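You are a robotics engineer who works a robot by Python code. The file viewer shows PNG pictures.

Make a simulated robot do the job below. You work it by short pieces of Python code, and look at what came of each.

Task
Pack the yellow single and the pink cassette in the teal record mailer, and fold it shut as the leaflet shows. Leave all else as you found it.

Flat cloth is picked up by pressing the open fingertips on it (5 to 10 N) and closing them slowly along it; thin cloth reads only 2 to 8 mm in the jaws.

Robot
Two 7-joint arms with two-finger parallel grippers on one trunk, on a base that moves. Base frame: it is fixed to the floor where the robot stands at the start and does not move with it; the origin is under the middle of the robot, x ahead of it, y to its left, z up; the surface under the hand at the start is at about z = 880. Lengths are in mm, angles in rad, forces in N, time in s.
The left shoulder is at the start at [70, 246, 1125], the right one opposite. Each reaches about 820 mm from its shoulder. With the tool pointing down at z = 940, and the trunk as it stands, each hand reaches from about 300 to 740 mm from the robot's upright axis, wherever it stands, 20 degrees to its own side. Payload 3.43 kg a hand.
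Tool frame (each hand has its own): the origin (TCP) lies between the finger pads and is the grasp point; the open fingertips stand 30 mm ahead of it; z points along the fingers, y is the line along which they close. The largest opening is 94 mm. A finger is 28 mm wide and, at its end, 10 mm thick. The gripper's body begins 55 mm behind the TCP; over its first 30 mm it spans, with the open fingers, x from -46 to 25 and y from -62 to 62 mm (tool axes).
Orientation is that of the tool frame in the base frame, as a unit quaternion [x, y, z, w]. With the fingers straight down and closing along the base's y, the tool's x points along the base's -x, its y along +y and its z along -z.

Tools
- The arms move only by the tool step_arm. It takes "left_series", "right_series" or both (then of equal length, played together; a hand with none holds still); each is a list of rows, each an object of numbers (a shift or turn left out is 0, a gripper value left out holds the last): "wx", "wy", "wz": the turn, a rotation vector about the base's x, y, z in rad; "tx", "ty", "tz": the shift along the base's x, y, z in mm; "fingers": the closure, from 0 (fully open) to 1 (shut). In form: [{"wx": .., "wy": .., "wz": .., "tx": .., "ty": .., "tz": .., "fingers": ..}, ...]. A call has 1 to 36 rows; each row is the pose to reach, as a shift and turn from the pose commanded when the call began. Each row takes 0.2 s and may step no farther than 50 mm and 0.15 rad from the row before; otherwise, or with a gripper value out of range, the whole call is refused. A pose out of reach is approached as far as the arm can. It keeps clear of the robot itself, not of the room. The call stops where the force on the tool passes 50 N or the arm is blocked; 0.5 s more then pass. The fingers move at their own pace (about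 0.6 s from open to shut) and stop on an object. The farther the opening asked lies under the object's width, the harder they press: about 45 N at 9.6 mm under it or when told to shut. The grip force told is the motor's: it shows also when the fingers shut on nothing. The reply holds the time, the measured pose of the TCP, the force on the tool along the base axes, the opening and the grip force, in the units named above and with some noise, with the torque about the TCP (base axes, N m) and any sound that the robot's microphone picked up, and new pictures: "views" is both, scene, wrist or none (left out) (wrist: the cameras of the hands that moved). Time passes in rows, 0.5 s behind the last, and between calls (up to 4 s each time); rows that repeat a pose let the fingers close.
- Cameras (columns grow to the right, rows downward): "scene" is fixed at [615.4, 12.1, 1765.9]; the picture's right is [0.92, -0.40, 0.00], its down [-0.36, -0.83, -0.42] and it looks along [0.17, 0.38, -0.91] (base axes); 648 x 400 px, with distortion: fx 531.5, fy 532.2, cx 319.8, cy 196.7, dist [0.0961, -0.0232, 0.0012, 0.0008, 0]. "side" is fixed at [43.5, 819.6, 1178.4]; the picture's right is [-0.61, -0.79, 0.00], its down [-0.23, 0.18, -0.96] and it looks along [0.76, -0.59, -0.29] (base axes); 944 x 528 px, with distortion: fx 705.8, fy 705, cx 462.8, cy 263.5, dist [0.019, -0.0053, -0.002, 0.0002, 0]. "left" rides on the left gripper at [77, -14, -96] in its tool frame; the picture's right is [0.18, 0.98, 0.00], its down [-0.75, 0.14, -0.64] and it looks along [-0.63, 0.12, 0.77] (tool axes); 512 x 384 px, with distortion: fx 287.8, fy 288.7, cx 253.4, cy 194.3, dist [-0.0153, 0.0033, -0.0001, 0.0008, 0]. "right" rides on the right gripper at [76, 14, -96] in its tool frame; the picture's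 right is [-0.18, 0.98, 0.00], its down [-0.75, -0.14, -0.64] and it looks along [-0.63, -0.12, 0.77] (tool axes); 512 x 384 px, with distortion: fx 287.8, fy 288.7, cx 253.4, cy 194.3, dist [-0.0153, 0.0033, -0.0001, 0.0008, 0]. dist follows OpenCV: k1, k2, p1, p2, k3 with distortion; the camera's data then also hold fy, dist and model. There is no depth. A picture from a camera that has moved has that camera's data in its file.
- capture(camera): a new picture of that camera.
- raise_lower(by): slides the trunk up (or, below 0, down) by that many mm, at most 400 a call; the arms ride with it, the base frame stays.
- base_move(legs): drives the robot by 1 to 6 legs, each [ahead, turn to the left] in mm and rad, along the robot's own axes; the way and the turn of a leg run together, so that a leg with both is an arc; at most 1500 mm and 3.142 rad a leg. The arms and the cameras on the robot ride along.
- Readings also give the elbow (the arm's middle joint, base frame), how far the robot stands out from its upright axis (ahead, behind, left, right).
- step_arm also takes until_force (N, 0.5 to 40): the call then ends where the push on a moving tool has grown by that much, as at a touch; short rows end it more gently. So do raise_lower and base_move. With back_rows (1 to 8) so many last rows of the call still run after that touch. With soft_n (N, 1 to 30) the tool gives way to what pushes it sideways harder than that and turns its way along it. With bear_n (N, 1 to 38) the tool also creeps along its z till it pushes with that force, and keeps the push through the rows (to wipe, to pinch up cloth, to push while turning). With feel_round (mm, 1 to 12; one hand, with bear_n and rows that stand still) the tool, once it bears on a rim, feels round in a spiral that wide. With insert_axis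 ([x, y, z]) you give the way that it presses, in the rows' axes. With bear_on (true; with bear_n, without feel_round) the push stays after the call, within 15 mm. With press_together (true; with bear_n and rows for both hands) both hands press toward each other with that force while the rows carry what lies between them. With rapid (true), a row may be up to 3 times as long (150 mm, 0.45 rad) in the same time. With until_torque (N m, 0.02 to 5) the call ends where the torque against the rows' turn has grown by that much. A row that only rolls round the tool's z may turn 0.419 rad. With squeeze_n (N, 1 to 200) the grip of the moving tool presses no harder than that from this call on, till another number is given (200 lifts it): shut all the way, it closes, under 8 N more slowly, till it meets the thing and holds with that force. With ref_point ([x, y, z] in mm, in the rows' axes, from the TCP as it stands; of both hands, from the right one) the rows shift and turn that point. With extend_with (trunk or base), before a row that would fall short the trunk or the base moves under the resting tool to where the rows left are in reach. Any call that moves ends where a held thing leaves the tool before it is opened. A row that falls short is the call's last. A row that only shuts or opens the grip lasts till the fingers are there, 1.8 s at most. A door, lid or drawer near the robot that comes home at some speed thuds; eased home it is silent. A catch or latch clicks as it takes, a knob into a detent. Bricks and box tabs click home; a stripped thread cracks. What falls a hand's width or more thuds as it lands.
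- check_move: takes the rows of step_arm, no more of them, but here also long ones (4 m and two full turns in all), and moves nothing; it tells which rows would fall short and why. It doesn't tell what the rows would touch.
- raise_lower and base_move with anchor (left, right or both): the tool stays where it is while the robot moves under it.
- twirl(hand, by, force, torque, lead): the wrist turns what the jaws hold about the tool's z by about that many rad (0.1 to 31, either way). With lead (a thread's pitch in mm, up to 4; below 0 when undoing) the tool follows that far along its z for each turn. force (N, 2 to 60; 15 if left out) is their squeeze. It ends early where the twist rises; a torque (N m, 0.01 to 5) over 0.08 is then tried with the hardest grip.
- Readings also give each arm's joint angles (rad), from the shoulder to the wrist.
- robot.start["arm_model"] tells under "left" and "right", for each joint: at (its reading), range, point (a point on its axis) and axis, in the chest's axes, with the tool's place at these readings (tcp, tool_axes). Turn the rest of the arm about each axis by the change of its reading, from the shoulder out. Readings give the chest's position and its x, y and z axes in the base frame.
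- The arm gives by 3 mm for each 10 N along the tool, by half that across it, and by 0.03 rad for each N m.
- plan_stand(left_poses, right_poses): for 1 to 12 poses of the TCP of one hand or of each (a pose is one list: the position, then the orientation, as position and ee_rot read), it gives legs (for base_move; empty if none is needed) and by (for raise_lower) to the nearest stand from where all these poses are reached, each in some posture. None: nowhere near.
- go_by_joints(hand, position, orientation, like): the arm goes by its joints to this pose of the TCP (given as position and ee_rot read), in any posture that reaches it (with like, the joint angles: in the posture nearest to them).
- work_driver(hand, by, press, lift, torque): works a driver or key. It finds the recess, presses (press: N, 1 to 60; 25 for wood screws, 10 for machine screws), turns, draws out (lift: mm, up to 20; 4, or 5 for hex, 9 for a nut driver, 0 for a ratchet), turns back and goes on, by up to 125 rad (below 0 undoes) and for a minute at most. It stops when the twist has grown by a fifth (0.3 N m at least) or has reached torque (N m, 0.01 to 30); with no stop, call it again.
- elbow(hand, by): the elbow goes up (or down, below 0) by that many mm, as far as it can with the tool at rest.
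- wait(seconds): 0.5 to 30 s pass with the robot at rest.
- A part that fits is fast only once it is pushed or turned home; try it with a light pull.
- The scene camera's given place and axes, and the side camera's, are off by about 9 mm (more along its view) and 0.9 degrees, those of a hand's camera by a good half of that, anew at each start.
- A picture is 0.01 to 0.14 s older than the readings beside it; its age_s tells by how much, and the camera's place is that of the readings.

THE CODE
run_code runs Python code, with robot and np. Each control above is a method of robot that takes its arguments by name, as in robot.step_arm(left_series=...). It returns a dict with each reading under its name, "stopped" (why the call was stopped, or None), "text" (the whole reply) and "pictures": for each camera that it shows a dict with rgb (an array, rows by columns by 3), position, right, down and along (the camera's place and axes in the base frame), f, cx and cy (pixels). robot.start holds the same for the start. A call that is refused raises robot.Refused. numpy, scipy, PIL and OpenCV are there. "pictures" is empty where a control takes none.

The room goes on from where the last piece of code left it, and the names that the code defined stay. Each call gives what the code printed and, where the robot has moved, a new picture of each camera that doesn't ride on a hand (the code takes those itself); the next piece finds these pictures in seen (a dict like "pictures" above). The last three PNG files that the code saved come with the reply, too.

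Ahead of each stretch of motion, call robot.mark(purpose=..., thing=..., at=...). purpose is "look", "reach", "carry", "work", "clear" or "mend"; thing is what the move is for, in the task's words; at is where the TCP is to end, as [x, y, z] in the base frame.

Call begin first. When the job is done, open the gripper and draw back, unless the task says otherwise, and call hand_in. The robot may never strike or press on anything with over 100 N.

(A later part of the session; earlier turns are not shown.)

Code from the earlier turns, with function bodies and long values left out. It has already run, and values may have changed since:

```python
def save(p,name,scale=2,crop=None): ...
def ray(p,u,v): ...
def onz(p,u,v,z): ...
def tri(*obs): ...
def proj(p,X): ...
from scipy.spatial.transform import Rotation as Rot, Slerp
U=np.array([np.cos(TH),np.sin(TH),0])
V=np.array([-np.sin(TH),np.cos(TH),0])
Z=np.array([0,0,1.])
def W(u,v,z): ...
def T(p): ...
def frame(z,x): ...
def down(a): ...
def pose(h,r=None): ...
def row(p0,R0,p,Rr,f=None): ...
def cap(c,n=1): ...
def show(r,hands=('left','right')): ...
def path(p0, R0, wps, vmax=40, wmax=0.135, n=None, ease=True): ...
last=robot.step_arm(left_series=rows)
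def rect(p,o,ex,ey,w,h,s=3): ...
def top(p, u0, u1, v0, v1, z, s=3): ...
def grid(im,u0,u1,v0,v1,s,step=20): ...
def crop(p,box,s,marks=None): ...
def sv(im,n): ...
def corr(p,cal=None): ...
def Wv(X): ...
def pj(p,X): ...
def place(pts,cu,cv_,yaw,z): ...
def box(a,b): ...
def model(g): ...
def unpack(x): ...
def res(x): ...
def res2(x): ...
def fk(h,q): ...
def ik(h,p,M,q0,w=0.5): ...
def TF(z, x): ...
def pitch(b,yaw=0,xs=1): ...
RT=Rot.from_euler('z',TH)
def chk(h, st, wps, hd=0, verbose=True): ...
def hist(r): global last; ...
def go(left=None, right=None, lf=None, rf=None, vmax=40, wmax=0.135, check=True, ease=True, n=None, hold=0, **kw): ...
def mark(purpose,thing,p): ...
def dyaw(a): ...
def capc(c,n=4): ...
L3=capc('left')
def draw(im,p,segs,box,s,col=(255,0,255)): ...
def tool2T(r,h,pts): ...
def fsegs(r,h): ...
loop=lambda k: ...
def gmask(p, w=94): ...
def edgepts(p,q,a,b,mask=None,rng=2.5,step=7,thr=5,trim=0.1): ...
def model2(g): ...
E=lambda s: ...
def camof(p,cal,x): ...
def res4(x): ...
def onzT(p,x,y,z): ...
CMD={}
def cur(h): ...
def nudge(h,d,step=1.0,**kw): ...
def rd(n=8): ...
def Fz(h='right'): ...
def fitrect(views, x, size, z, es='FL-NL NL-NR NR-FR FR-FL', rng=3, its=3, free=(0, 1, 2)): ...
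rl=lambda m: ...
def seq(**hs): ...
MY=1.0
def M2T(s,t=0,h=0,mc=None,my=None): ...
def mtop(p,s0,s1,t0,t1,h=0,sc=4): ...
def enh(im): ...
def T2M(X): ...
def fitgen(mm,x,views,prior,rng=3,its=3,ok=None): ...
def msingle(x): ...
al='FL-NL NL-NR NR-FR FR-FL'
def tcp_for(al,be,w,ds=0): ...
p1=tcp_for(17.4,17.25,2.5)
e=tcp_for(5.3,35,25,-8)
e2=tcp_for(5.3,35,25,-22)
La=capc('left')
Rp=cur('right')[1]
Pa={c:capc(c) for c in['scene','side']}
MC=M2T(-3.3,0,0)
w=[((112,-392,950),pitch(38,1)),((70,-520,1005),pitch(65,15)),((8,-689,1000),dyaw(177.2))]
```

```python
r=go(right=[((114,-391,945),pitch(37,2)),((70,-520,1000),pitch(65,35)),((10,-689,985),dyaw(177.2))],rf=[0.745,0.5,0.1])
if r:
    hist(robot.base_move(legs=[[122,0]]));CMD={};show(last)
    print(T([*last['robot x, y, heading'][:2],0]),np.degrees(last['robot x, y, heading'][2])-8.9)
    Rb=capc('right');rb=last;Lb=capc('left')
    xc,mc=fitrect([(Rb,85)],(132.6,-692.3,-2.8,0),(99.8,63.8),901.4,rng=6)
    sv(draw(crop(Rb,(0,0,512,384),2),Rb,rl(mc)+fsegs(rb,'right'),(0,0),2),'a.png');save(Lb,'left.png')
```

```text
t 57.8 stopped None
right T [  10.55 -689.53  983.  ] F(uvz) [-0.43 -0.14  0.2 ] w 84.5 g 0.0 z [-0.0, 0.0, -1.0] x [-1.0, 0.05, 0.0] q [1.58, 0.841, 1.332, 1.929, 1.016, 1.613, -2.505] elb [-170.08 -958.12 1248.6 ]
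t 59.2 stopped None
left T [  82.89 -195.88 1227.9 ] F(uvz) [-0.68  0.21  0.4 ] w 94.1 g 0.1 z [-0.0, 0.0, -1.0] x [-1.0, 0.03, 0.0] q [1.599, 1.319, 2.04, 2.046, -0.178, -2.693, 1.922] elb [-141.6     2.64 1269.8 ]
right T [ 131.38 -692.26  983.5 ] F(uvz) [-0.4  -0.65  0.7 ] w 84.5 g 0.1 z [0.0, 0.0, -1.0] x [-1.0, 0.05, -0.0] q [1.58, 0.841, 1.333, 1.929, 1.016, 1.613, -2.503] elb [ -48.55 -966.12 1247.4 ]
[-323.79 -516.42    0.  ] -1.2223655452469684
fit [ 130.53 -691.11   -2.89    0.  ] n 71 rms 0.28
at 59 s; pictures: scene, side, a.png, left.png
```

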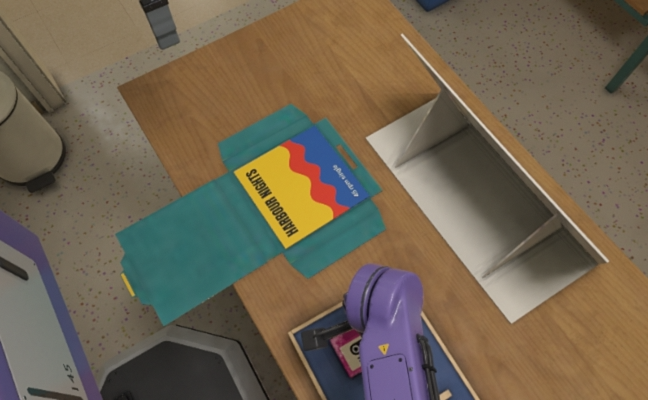

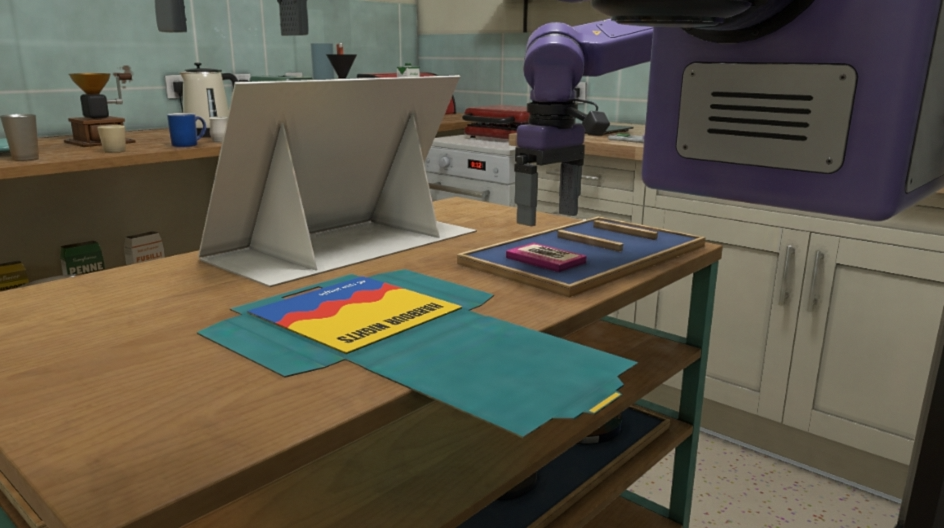

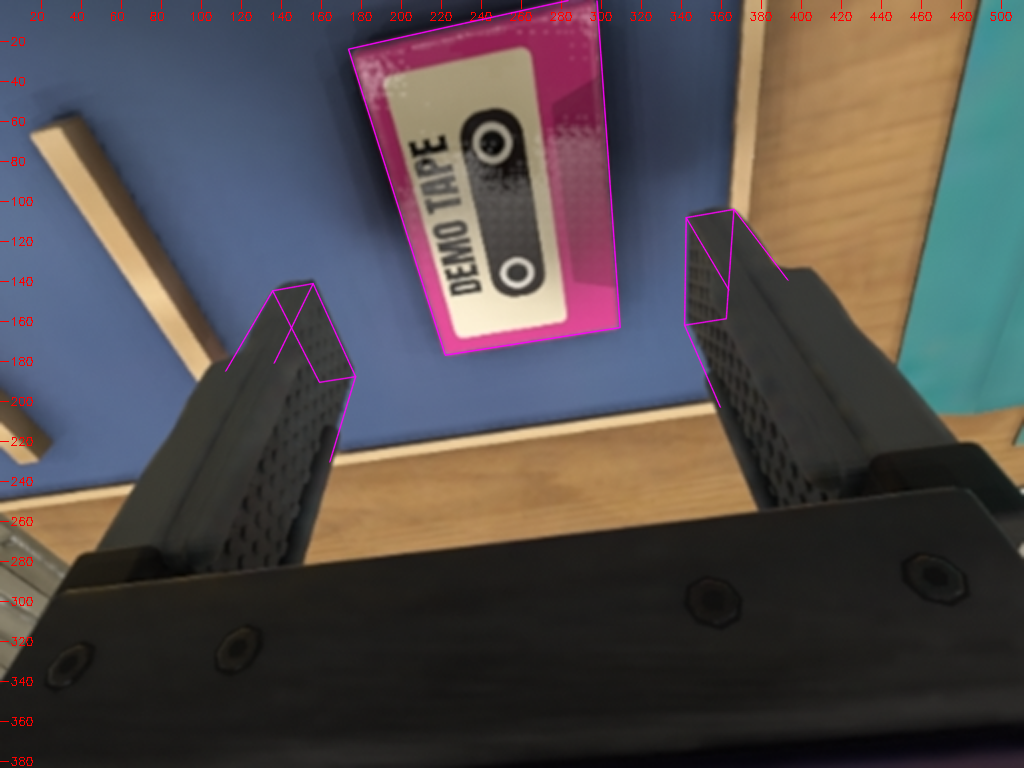

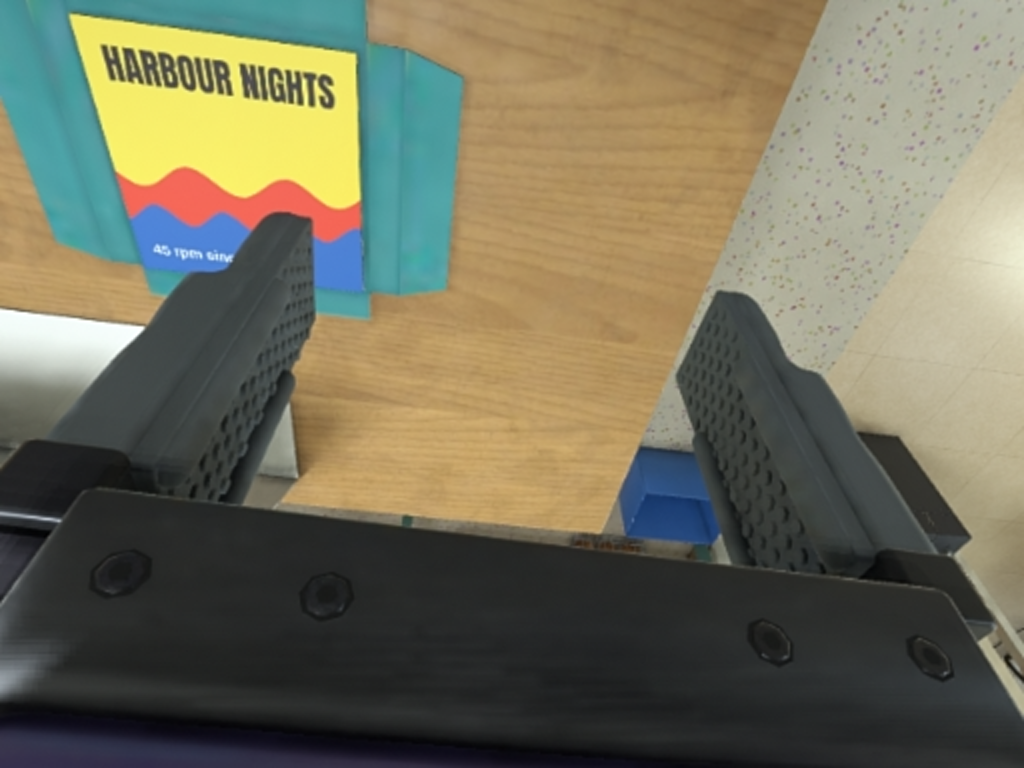

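```python
Rc=dyaw(177.1);CMD['right']=(pose('right')[0],RT*Rc)
mark('reach','pink cassette',(131.5,-691.6,923))
r=go(right=[((131.5,-691.6,923),Rc)],vmax=25,rf=0.16)
r=seq(right=[((131.5,-691.6,923),Rc,1.0)],squeeze_n=20)
if 58<last['right_width']<66:
    Rd=dyaw(180+MY)
    mark('carry','pink cassette',M2T(0,0,36.5))
    r=go(right=[((133,-688,955),Rc),((160,-560,975),dyaw(179)),(M2T(0,-8,62),Rd),(M2T(0,0,41),Rd)],vmax=35)
    r=nudge('right',(0,0,-9),step=1,until_force=2.5)
Rc2=capc('right');save(Rc2,'right.png')
```

```text
t 60.6 stopped None
right T [ 133.65 -690.69  921.4 ] F(uvz) [0.26 0.36 0.2 ] w 79.6 g 0.2 z [0.0, 0.0, -1.0] x [-1.0, 0.05, 0.0] q [1.475, 0.799, 1.283, 1.861, 0.969, 1.482, -2.445] elb [ -43.57 -954.96 1220.4 ]
t 61.9 stopped None
right T [ 133.42 -690.86  921.9 ] F(uvz) [-0.33 -0.15  0.6 ] w 63.0 g 16.8 z [0.0, 0.0, -1.0] x [-1.0, 0.05, 0.0] q [1.477, 0.801, 1.281, 1.862, 0.97, 1.482, -2.447] elb [ -41.96 -955.71 1222.9 ]
t 65.1 stopped None
right T [ 191.54 -385.68  921.  ] F(uvz) [-0.77  0.22 -0.5 ] w 63.0 g 17.0 z [0.0, 0.0, -1.0] x [-1.0, -0.02, -0.0] q [1.374, -0.309, 1.353, 0.747, 1.087, 1.58, -2.569] elb [   6.27 -653.54 1191.6 ]
t 67.0 stopped stopped in row 7 (right hand): the force on the tool changed by as much as was asked; the commanded pose now lies on the row's line, as far along as the tool got
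right T [ 192.23 -385.78  916.  ] F(uvz) [-0.16 -0.38 -0.3 ] w 63.0 g 16.3 z [0.0, 0.0, -1.0] x [-1.0, -0.02, -0.0] q [1.363, -0.316, 1.349, 0.73, 1.089, 1.573, -2.576] elb [   6.49 -650.84 1188.8 ]
at 67 s; pictures: scene, side, right.png
```

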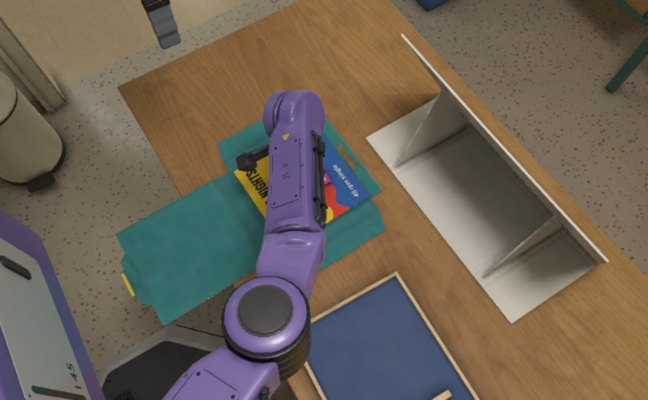

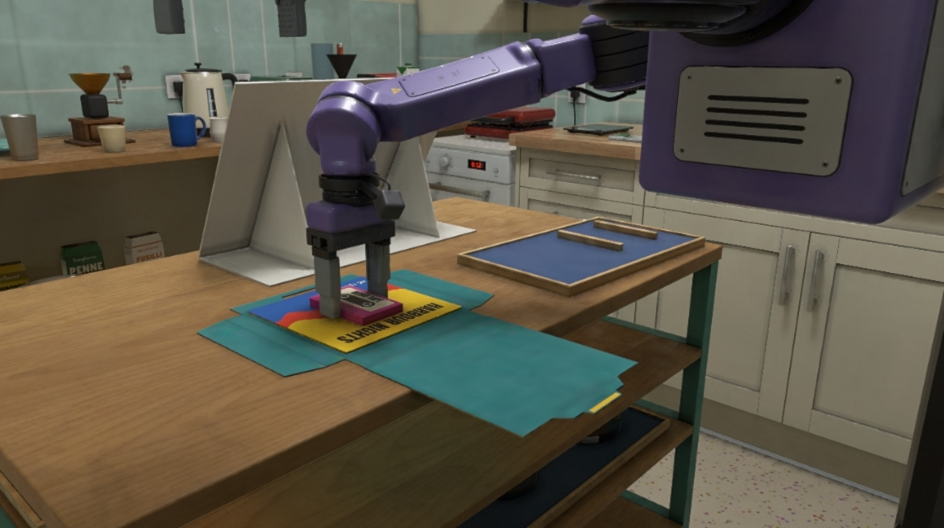

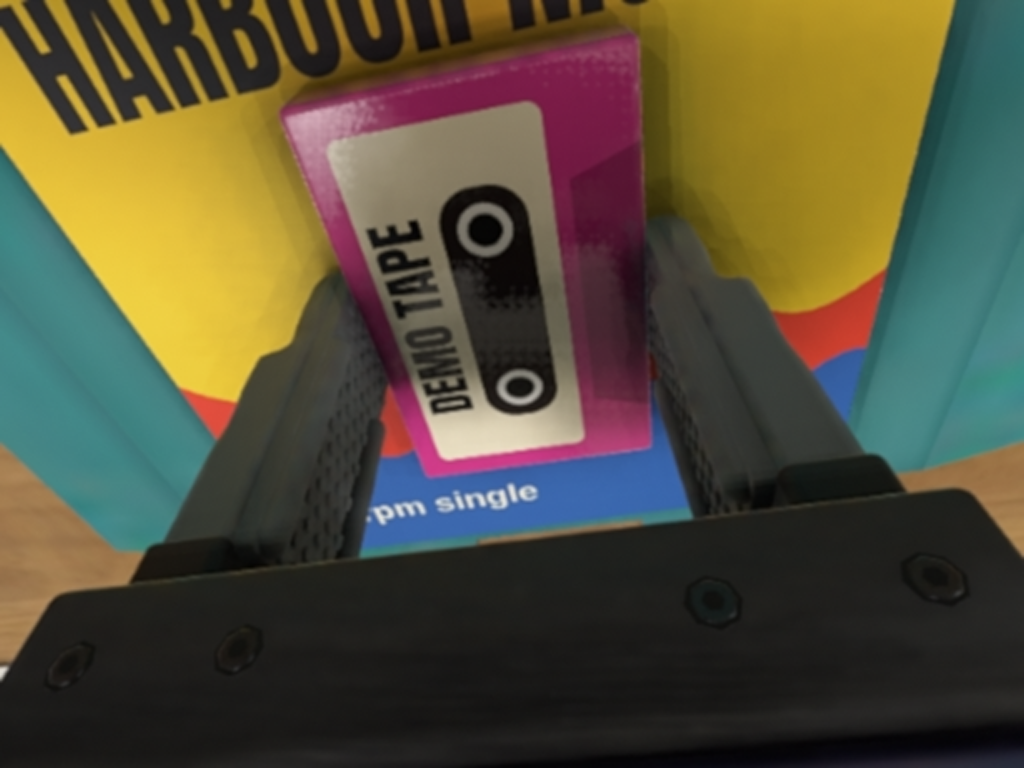

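```python
def lean(a,yaw=None):
    # hand down, jaws across the mailer, body leaning a degrees to the left
    a=np.radians(a);return Rot.from_euler('z',MY if yaw is None else yaw,degrees=True)*frame([0,-np.sin(a),-np.cos(a)],[-1,0,0])
def at(Rw,c,tool): return np.array(c)-Rw.apply(tool),Rw
def clo(w): return float(1-w/94.)
mark('clear','pink cassette',M2T(0,0,60))
p,Rw=cur('right');CMD['right']=(Wv(p),RT*Rw)
r=seq(right=[(p,Rw,clo(80))],squeeze_n=200)
HR=at(lean(-22),M2T(0,-72,7),(0,-25,30))
HL=at(lean(4),M2T(0,169,7),(0,15,30))
mark('reach','record mailer, left side wall',HL[0])
r=go(right=[(M2T(0,-3,66),lean(-2)),(M2T(0,-45,66),lean(-16)),HR],rf=[clo(80),clo(80),clo(45),clo(30),clo(30),clo(30),clo(30)],
     left=[(M2T(-30,165,150),lean(3)),HL],lf=[0,.4,clo(30),clo(30)],vmax=35)
Lc=capc('left',6);Rc_=capc('right');rc=last;Pc={c:capc(c) for c in['scene','side']}
def mline(s0,t0,s1,t1,h=0): return (M2T(s0,t0,h),M2T(s1,t1,h))
sg=[mline(-83,162,83,162),mline(-95,121.4,95,121.4),mline(-95,95.3,95,95.3)]
sv(draw(crop(Lc,(0,0,512,384),3),Lc,sg+fsegs(rc,'left'),(0,0),3),'a.png');save(Rc_,'right.png')
```

```text
t 67.6 stopped None
right T [ 192.47 -385.52  915.7 ] F(uvz) [-1.04 -0.85 -0.4 ] w 80.1 g 0.0 z [0.0, 0.0, -1.0] x [-1.0, -0.02, -0.0] q [1.363, -0.319, 1.349, 0.724, 1.089, 1.573, -2.578] elb [   3.27 -652.66 1190.6 ]
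t 70.6 stopped None
left T [ 186.9 -231.1  918.1] F(uvz) [-0.46 -0.33 -0.2 ] w 30.1 g 0.0 z [0.0, -0.06, -1.0] x [-1.0, -0.02, -0.0] q [0.902, 1.019, 2.011, 1.698, -1.342, -1.716, 1.182] elb [ -96.44  -40.57 1151.6 ]
right T [ 190.54 -444.43  922.  ] F(uvz) [0.52 0.12 0.3 ] w 29.6 g 0.0 z [-0.01, 0.37, -0.93] x [-1.0, -0.02, 0.0] q [1.265, 0.194, 1.543, 1.288, 1.155, 1.267, -2.482] elb [  19.22 -793.83 1164.  ]
at 71 s; pictures: scene, side, a.png, right.png
```

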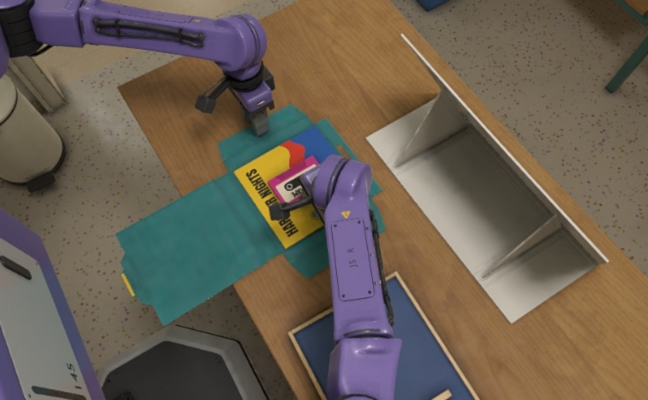

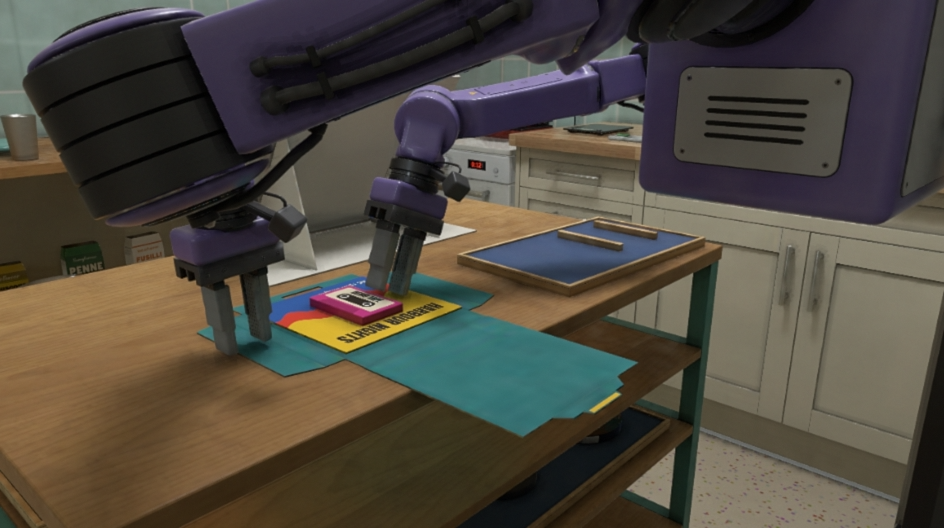

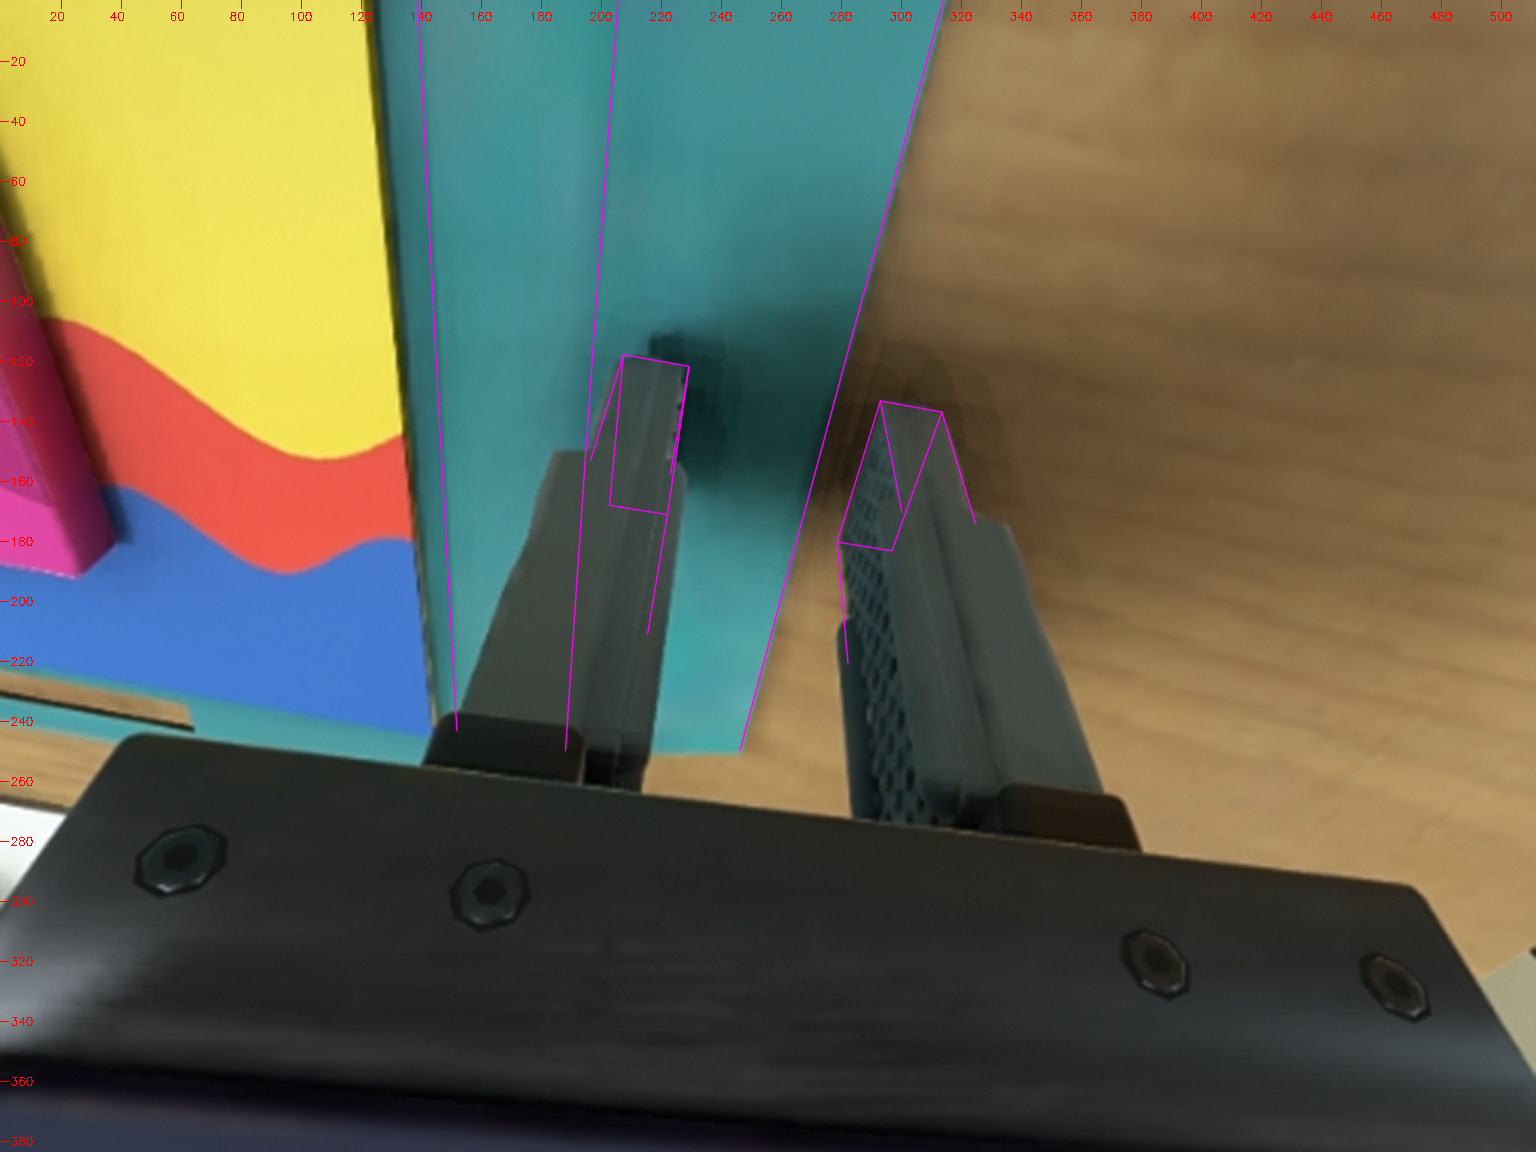

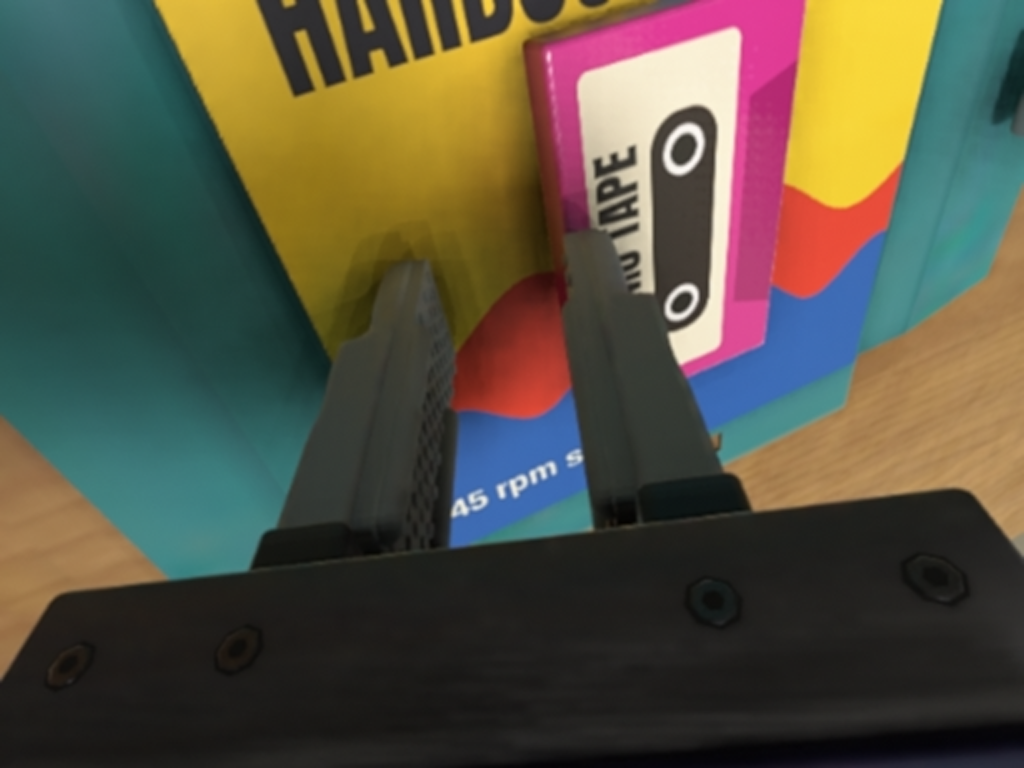

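```python
def hold(h,n=14,rows=3):
    r=hist(robot.step_arm(**{h+'_series':[{}]*rows},bear_n=n,bear_on=True,insert_axis=[0,0,-1]));CMD[h]=None;show(r,(h,));return r
mark('work','record mailer, hold it down',HR[0]-[0,0,4])
r=nudge('right',(0,0,-8),step=1.5,until_force=3)
r=hold('right');print(r['text'][-400:])
mark('reach','record mailer, left side wall',HL[0]-[0,0,9])
r=nudge('left',(0,0,-5),step=5)
r=nudge('left',(0,0,-7),step=0.7,until_force=2.2);show(last,('right',))
Ld=capc('left',6);rd_=last
sv(draw(crop(Ld,(180,60,380,260),6),Ld,sg+fsegs(rd_,'left'),(180,60),6),'a.png')
print(T2M(tool2T(last,'left',[(0,15,30),(0,25,30),(0,-15,30)])))
```

```text
t 72.0 stopped stopped in row 5 (right hand): the force on the tool changed by as much as was asked; the commanded pose now lies on the row's line, as far along as the tool got
right T [ 191.17 -446.86  922.  ] F(uvz) [-1.12  0.58  0.7 ] w 29.5 g 0.0 z [-0.01, 0.37, -0.93] x [-1.0, -0.02, 0.0] q [1.264, 0.192, 1.541, 1.283, 1.157, 1.265, -2.484] elb [  19.81 -795.24 1161.6 ]
t 72.9 stopped None
right T [ 191.17 -445.54  920.6 ] F(uvz) [ 1.11 -1.29 11.5 ] w 29.3 g 0.1 z [-0.0, 0.37, -0.93] x [-1.0, -0.02, -0.01] q [1.262, 0.19, 1.539, 1.281, 1.154, 1.258, -2.48] elb [  16.91 -793.67 1160.2 ]
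 0.19, 1.539, 1.281, 1.154, 1.258, -2.48]
right_elbow: [639.5, -5.5, 1160.2]
right joints allow a turn about the tool's z of: [6.109, -0.524]
trunk travel left (down, up): [-830.0, 10.0]
robot x, y, heading: [260.1, 215.7, 0.134]
stands out: [573.0, 272.0, 553.0, 338.0]
chest position: [260.0, 217.8, 1249.9]
chest axes: [[0.9914, 0.1305, 0.0009], [-0.1305, 0.9914, 0.0002], [-0.0009, -0.0004, 1.0]]
t 74.2 stopped None
left T [ 185.76 -231.22  914.2 ] F(uvz) [-0.03 -0.2  -0.4 ] w 30.1 g 0.0 z [0.0, -0.06, -1.0] x [-1.0, -0.02, -0.0] q [0.899, 1.012, 2.005, 1.688, -1.353, -1.703, 1.175] elb [ -94.57  -42.88 1150.3 ]
t 76.1 stopped stopped in row 7 (left hand): the force on the tool changed by as much as was asked; the commanded pose now lies on the row's line, as far along as the tool got
left T [ 186.41 -230.31  911.9 ] F(uvz) [ 0.3  -0.05 -0.2 ] w 30.1 g 0.0 z [0.0, -0.06, -1.0] x [-1.0, -0.02, -0.0] q [0.899, 1.011, 2.0, 1.681, -1.356, -1.696, 1.168] elb [ -92.5   -41.29 1150.  ]
t 76.1 stopped stopped in row 7 (left hand): the force on the tool changed by as much as was asked; the commanded pose now lies on the row's line, as far along as the tool got
right T [ 190.96 -445.61  920.3 ] F(uvz) [ 2.95 -0.56 13.8 ] w 29.1 g 0.0 z [-0.0, 0.37, -0.93] x [-1.0, -0.02, -0.01] q [1.262, 0.192, 1.538, 1.283, 1.152, 1.257, -2.48] elb [  16.91 -793.67 1160.2 ]
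[[ -0.89 168.84   1.5 ]
 [ -0.9  178.82   0.86]
 [ -0.84 138.91   3.43]]
at 76 s; pictures: scene, side, a.png
```

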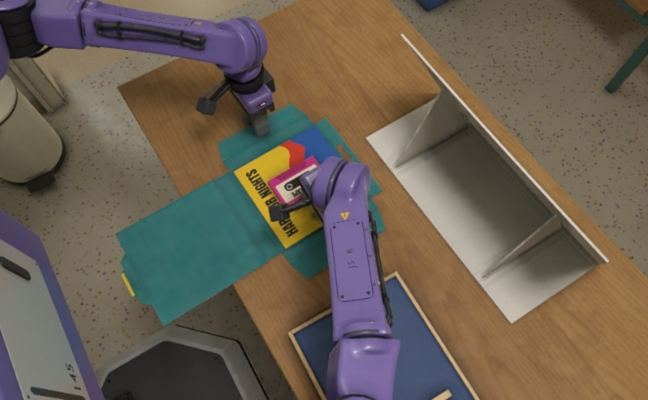

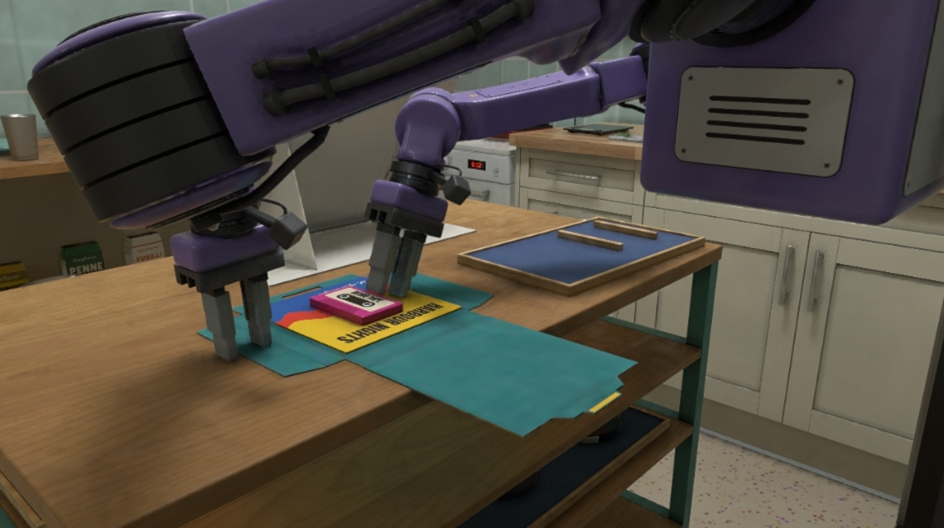

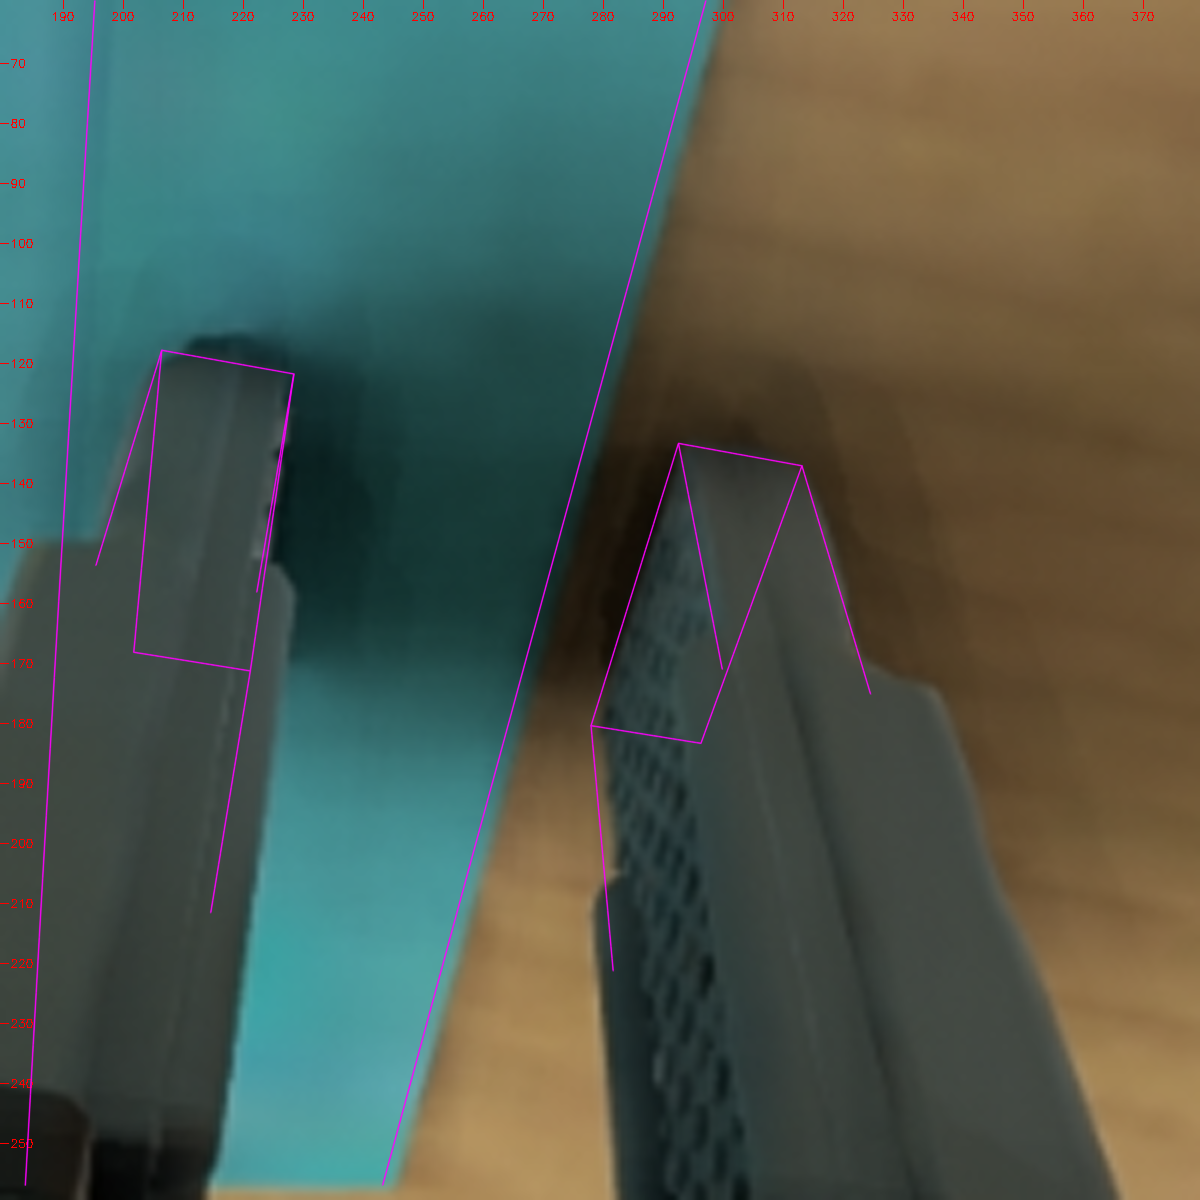

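```python
for i in range(3):
    r=nudge('left',(0,0,-1.0),step=1,hold=2)
    if Fz('left')>1.0:break
print(T2M(tool2T(last,'left',[(0,15,30),(0,25,30),(0,-15,30)])),last['left_torque'])
Ld=capc('left',6);rd_=last
sv(crop(Ld,(180,60,380,260),6),'a.png')
```

```text
t 76.7 stopped None
left T [ 185.99 -230.45  911.6 ] F(uvz) [ 0.45 -0.37  2.1 ] w 30.1 g 0.0 z [0.0, -0.06, -1.0] x [-1.0, -0.02, -0.0] q [0.899, 1.012, 1.998, 1.682, -1.36, -1.693, 1.168] elb [ -92.5   -41.29 1150.  ]
[[ -1.26 168.71   1.2 ]
 [ -1.27 178.69   0.55]
 [ -1.21 138.77   3.13]] [0.07, 0.01, 0.02]
at 77 s; pictures: scene, side, a.png
```

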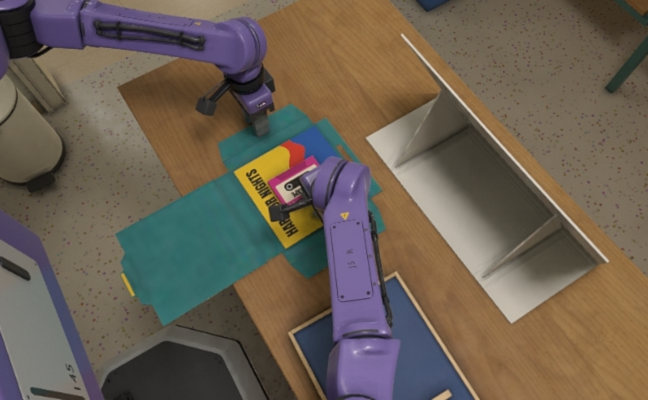

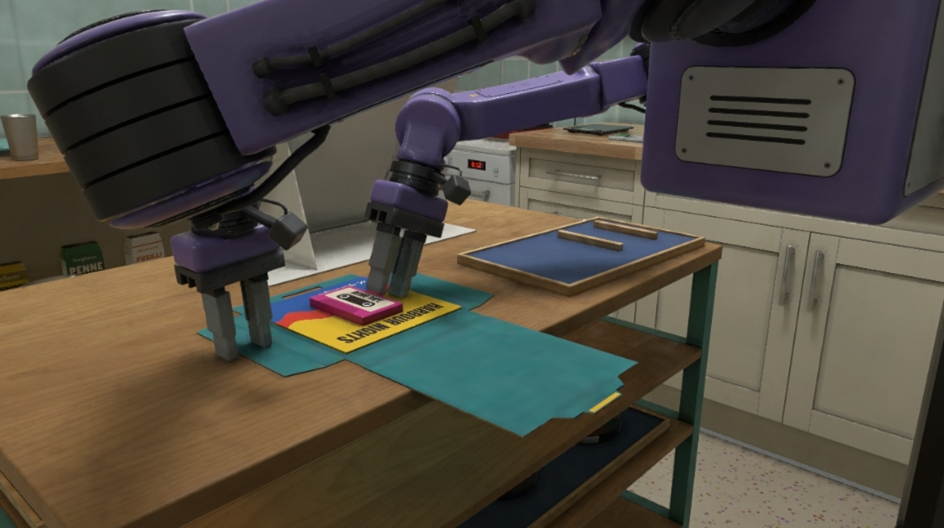

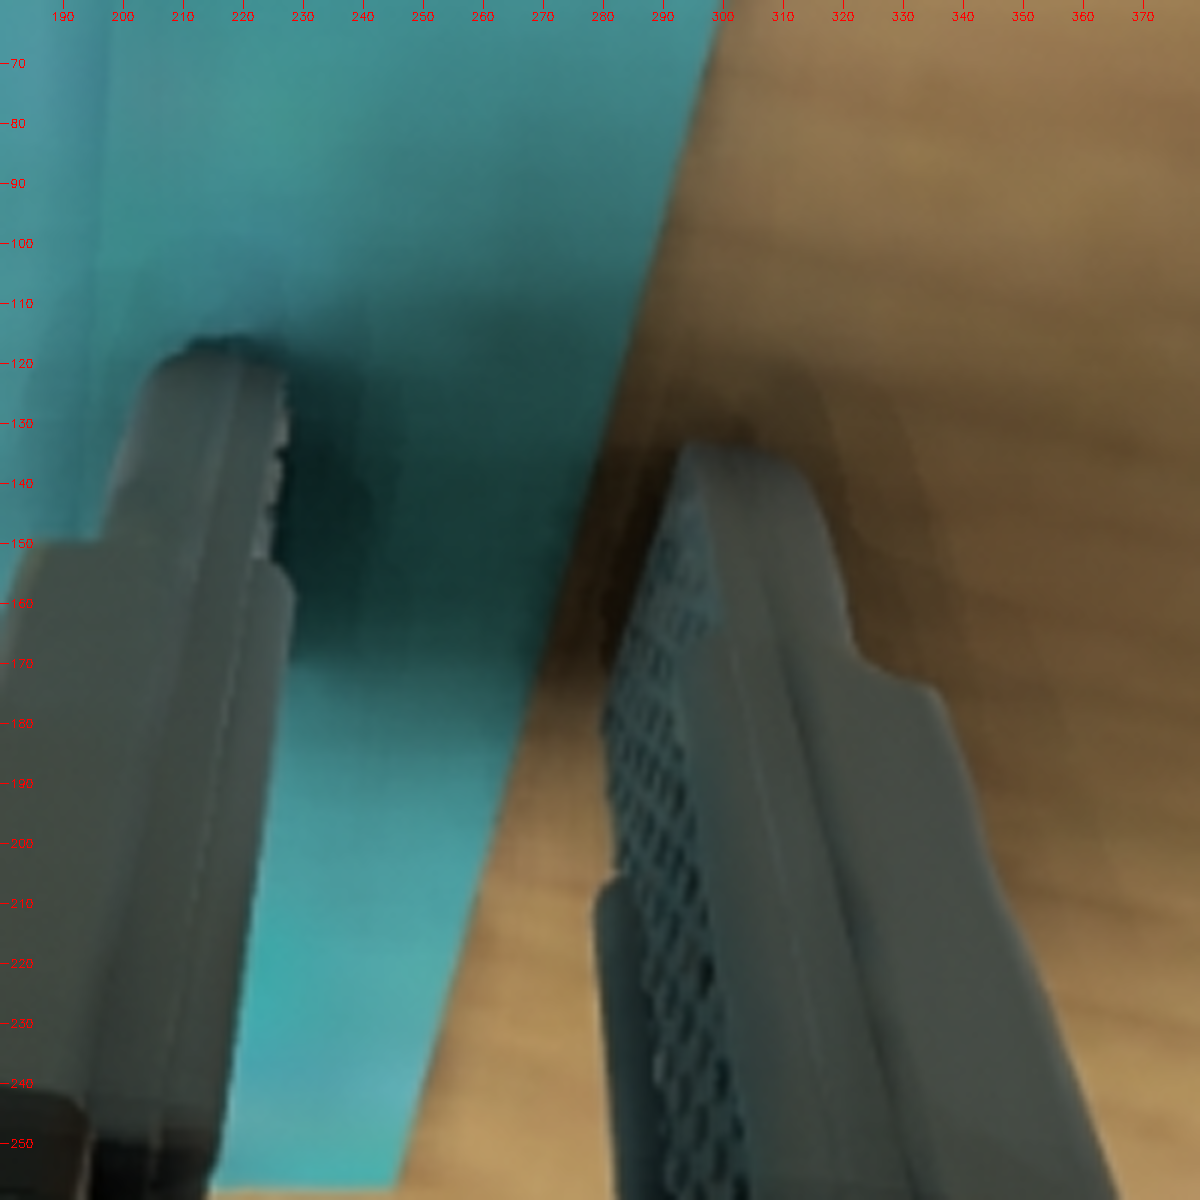

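```python
def mvec(ds,dt,dh): return M2T(ds,dt,dh)-M2T(0,0,0)
def FM(h): 
    f=np.array([np.dot(last[h+'_wrist_force'],a) for a in (U,V,Z)]);return T2M(MC+f)
mark('work','record mailer, left side wall',M2T(0,82,97))
r=nudge('left',mvec(0,-7,0.3),step=2,hold=2);show(last,('right',))
for i in range(3):
    if FM('left')[1]>4:break
    r=nudge('left',mvec(0,-1.0,0),step=1,hold=2);show(last,('right',))
print(T2M(tool2T(last,'left',[(0,15,30),(0,25,30),(0,-15,30)])),last['left_torque'])
Ld=capc('left',6);rd_=last
sv(crop(Ld,(180,60,380,260),6),'a.png')
```

```text
t 78.0 stopped None
left T [ 185.82 -237.31  912.  ] F(uvz) [0.29 2.49 2.  ] w 30.3 g 1.7 z [0.0, -0.06, -1.0] x [-1.0, -0.02, -0.0] q [0.908, 1.002, 1.988, 1.688, -1.363, -1.698, 1.187] elb [ -92.19  -43.16 1149.3 ]
t 78.0 stopped None
right T [ 190.97 -445.51  920.3 ] F(uvz) [ 1.28 -1.52 14.3 ] w 29.3 g 0.1 z [-0.0, 0.37, -0.93] x [-1.0, -0.02, -0.01] q [1.26, 0.192, 1.539, 1.281, 1.154, 1.255, -2.482] elb [  16.86 -792.75 1159.2 ]
t 78.9 stopped None
left T [ 185.89 -237.52  911.9 ] F(uvz) [0.29 3.8  1.4 ] w 30.5 g 1.9 z [0.0, -0.06, -1.0] x [-1.0, -0.02, -0.0] q [0.909, 0.998, 1.984, 1.688, -1.363, -1.702, 1.192] elb [ -90.81  -46.   1150.1 ]
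t 78.9 stopped None
right T [ 190.97 -445.51  920.3 ] F(uvz) [ 1.15 -3.01 14.3 ] w 29.3 g 0.0 z [-0.0, 0.37, -0.93] x [-1.0, -0.02, -0.01] q [1.262, 0.192, 1.538, 1.281, 1.154, 1.257, -2.482] elb [  16.88 -795.19 1163.4 ]
t 79.8 stopped None
left T [ 186.16 -237.76  911.9 ] F(uvz) [-2.76  6.3   1.2 ] w 30.7 g 3.4 z [0.0, -0.06, -1.0] x [-1.0, -0.02, -0.0] q [0.913, 0.995, 1.983, 1.684, -1.361, -1.705, 1.194] elb [ -92.32  -44.65 1147.6 ]
t 79.8 stopped None
right T [ 190.89 -445.4   920.3 ] F(uvz) [ 1.82 -2.61 14.6 ] w 29.4 g 0.0 z [-0.0, 0.37, -0.93] x [-1.0, -0.02, -0.01] q [1.262, 0.192, 1.538, 1.281, 1.152, 1.257, -2.482] elb [  16.88 -795.19 1163.4 ]
[[ -1.29 161.52   1.55]
 [ -1.33 171.5    0.95]
 [ -1.19 131.58   3.36]] [0.21, 0.08, 0.05]
at 80 s; pictures: scene, side, a.png
```

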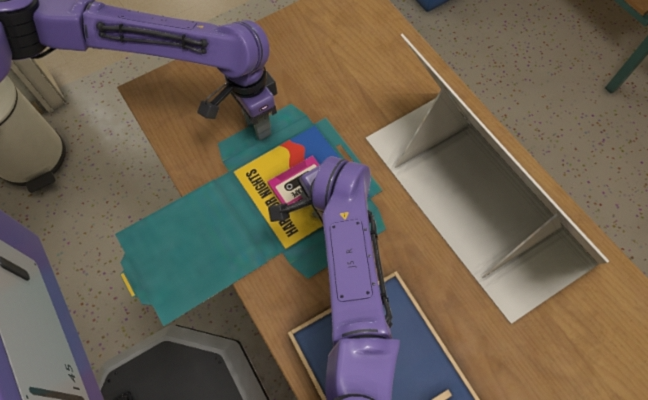

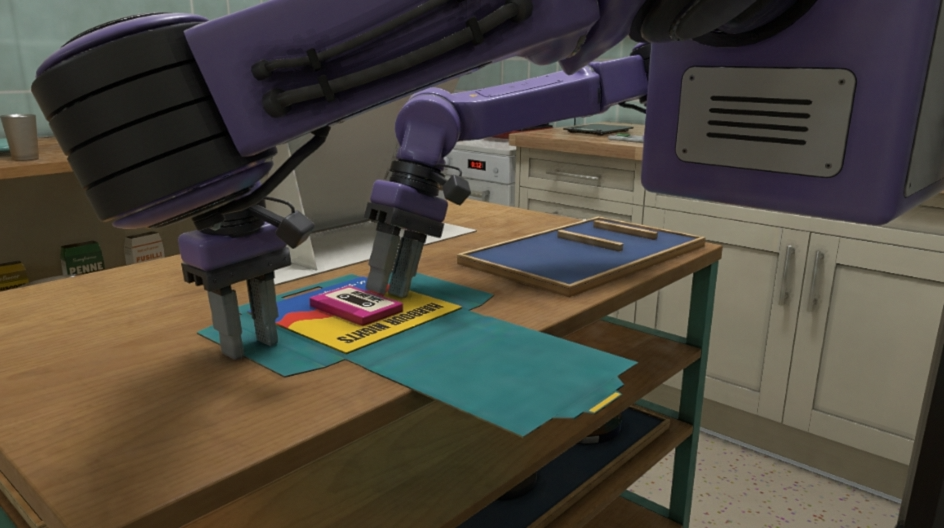

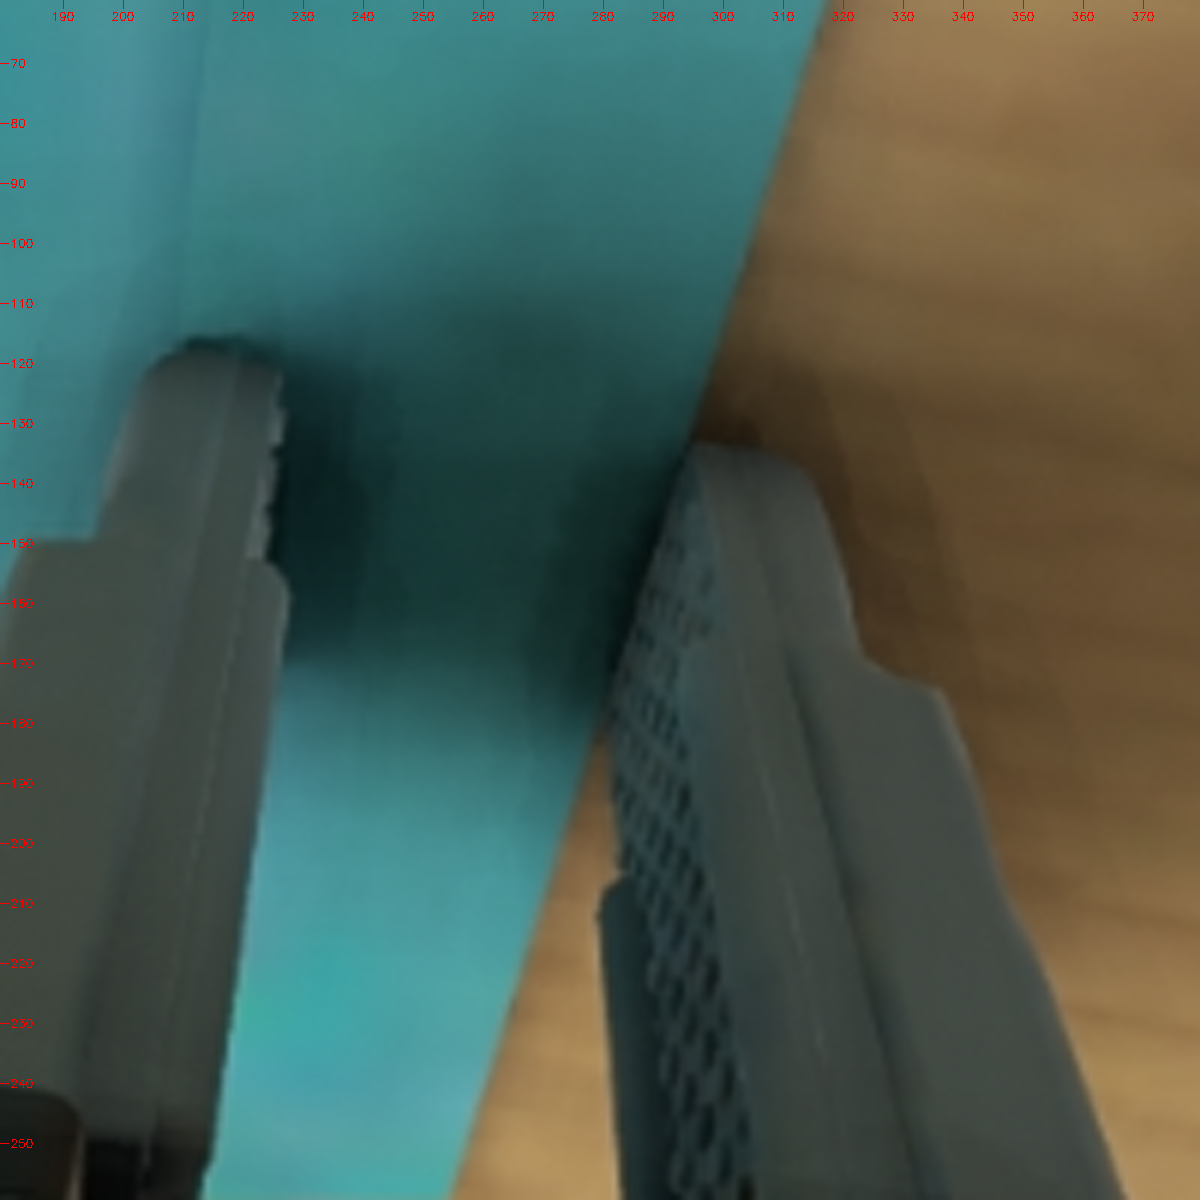

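```python
A0=cur('left')
def arcpt(A,th,dr,sg=1,Rr=66.5): 
    a=np.radians(th);return A[0]+mvec(0,sg*((Rr-dr)*np.cos(a)-Rr),(Rr-dr)*np.sin(a)),A[1],None
r=seq(left=[arcpt(A0,*x) for x in [(2,.1),(5,.3),(9,.5),(14,.8),(19,1.1),(23,1.4),(25,1.5)]]);show(last,('right',))
Le=capc('left');Pe=capc('side');save(Le,'left.png');sv(crop(Pe,(170,230,480,400),5),'a.png')
```

```text
t 81.6 stopped None
left T [ 186.47 -248.04  938.2 ] F(uvz) [-0.67 -0.4  -0.2 ] w 29.9 g 0.0 z [0.0, -0.07, -1.0] x [-1.0, -0.02, -0.0] q [0.97, 1.005, 1.972, 1.726, -1.3, -1.758, 1.25] elb [ -86.89  -43.58 1160.3 ]
t 81.6 stopped None
right T [ 190.96 -445.61  920.3 ] F(uvz) [ 1.17 -1.6  13.9 ] w 29.1 g 0.1 z [-0.0, 0.37, -0.93] x [-1.0, -0.02, -0.01] q [1.26, 0.192, 1.539, 1.281, 1.154, 1.255, -2.48] elb [  16.47 -793.91 1160.3 ]
at 82 s; pictures: scene, side, left.png, a.png
```

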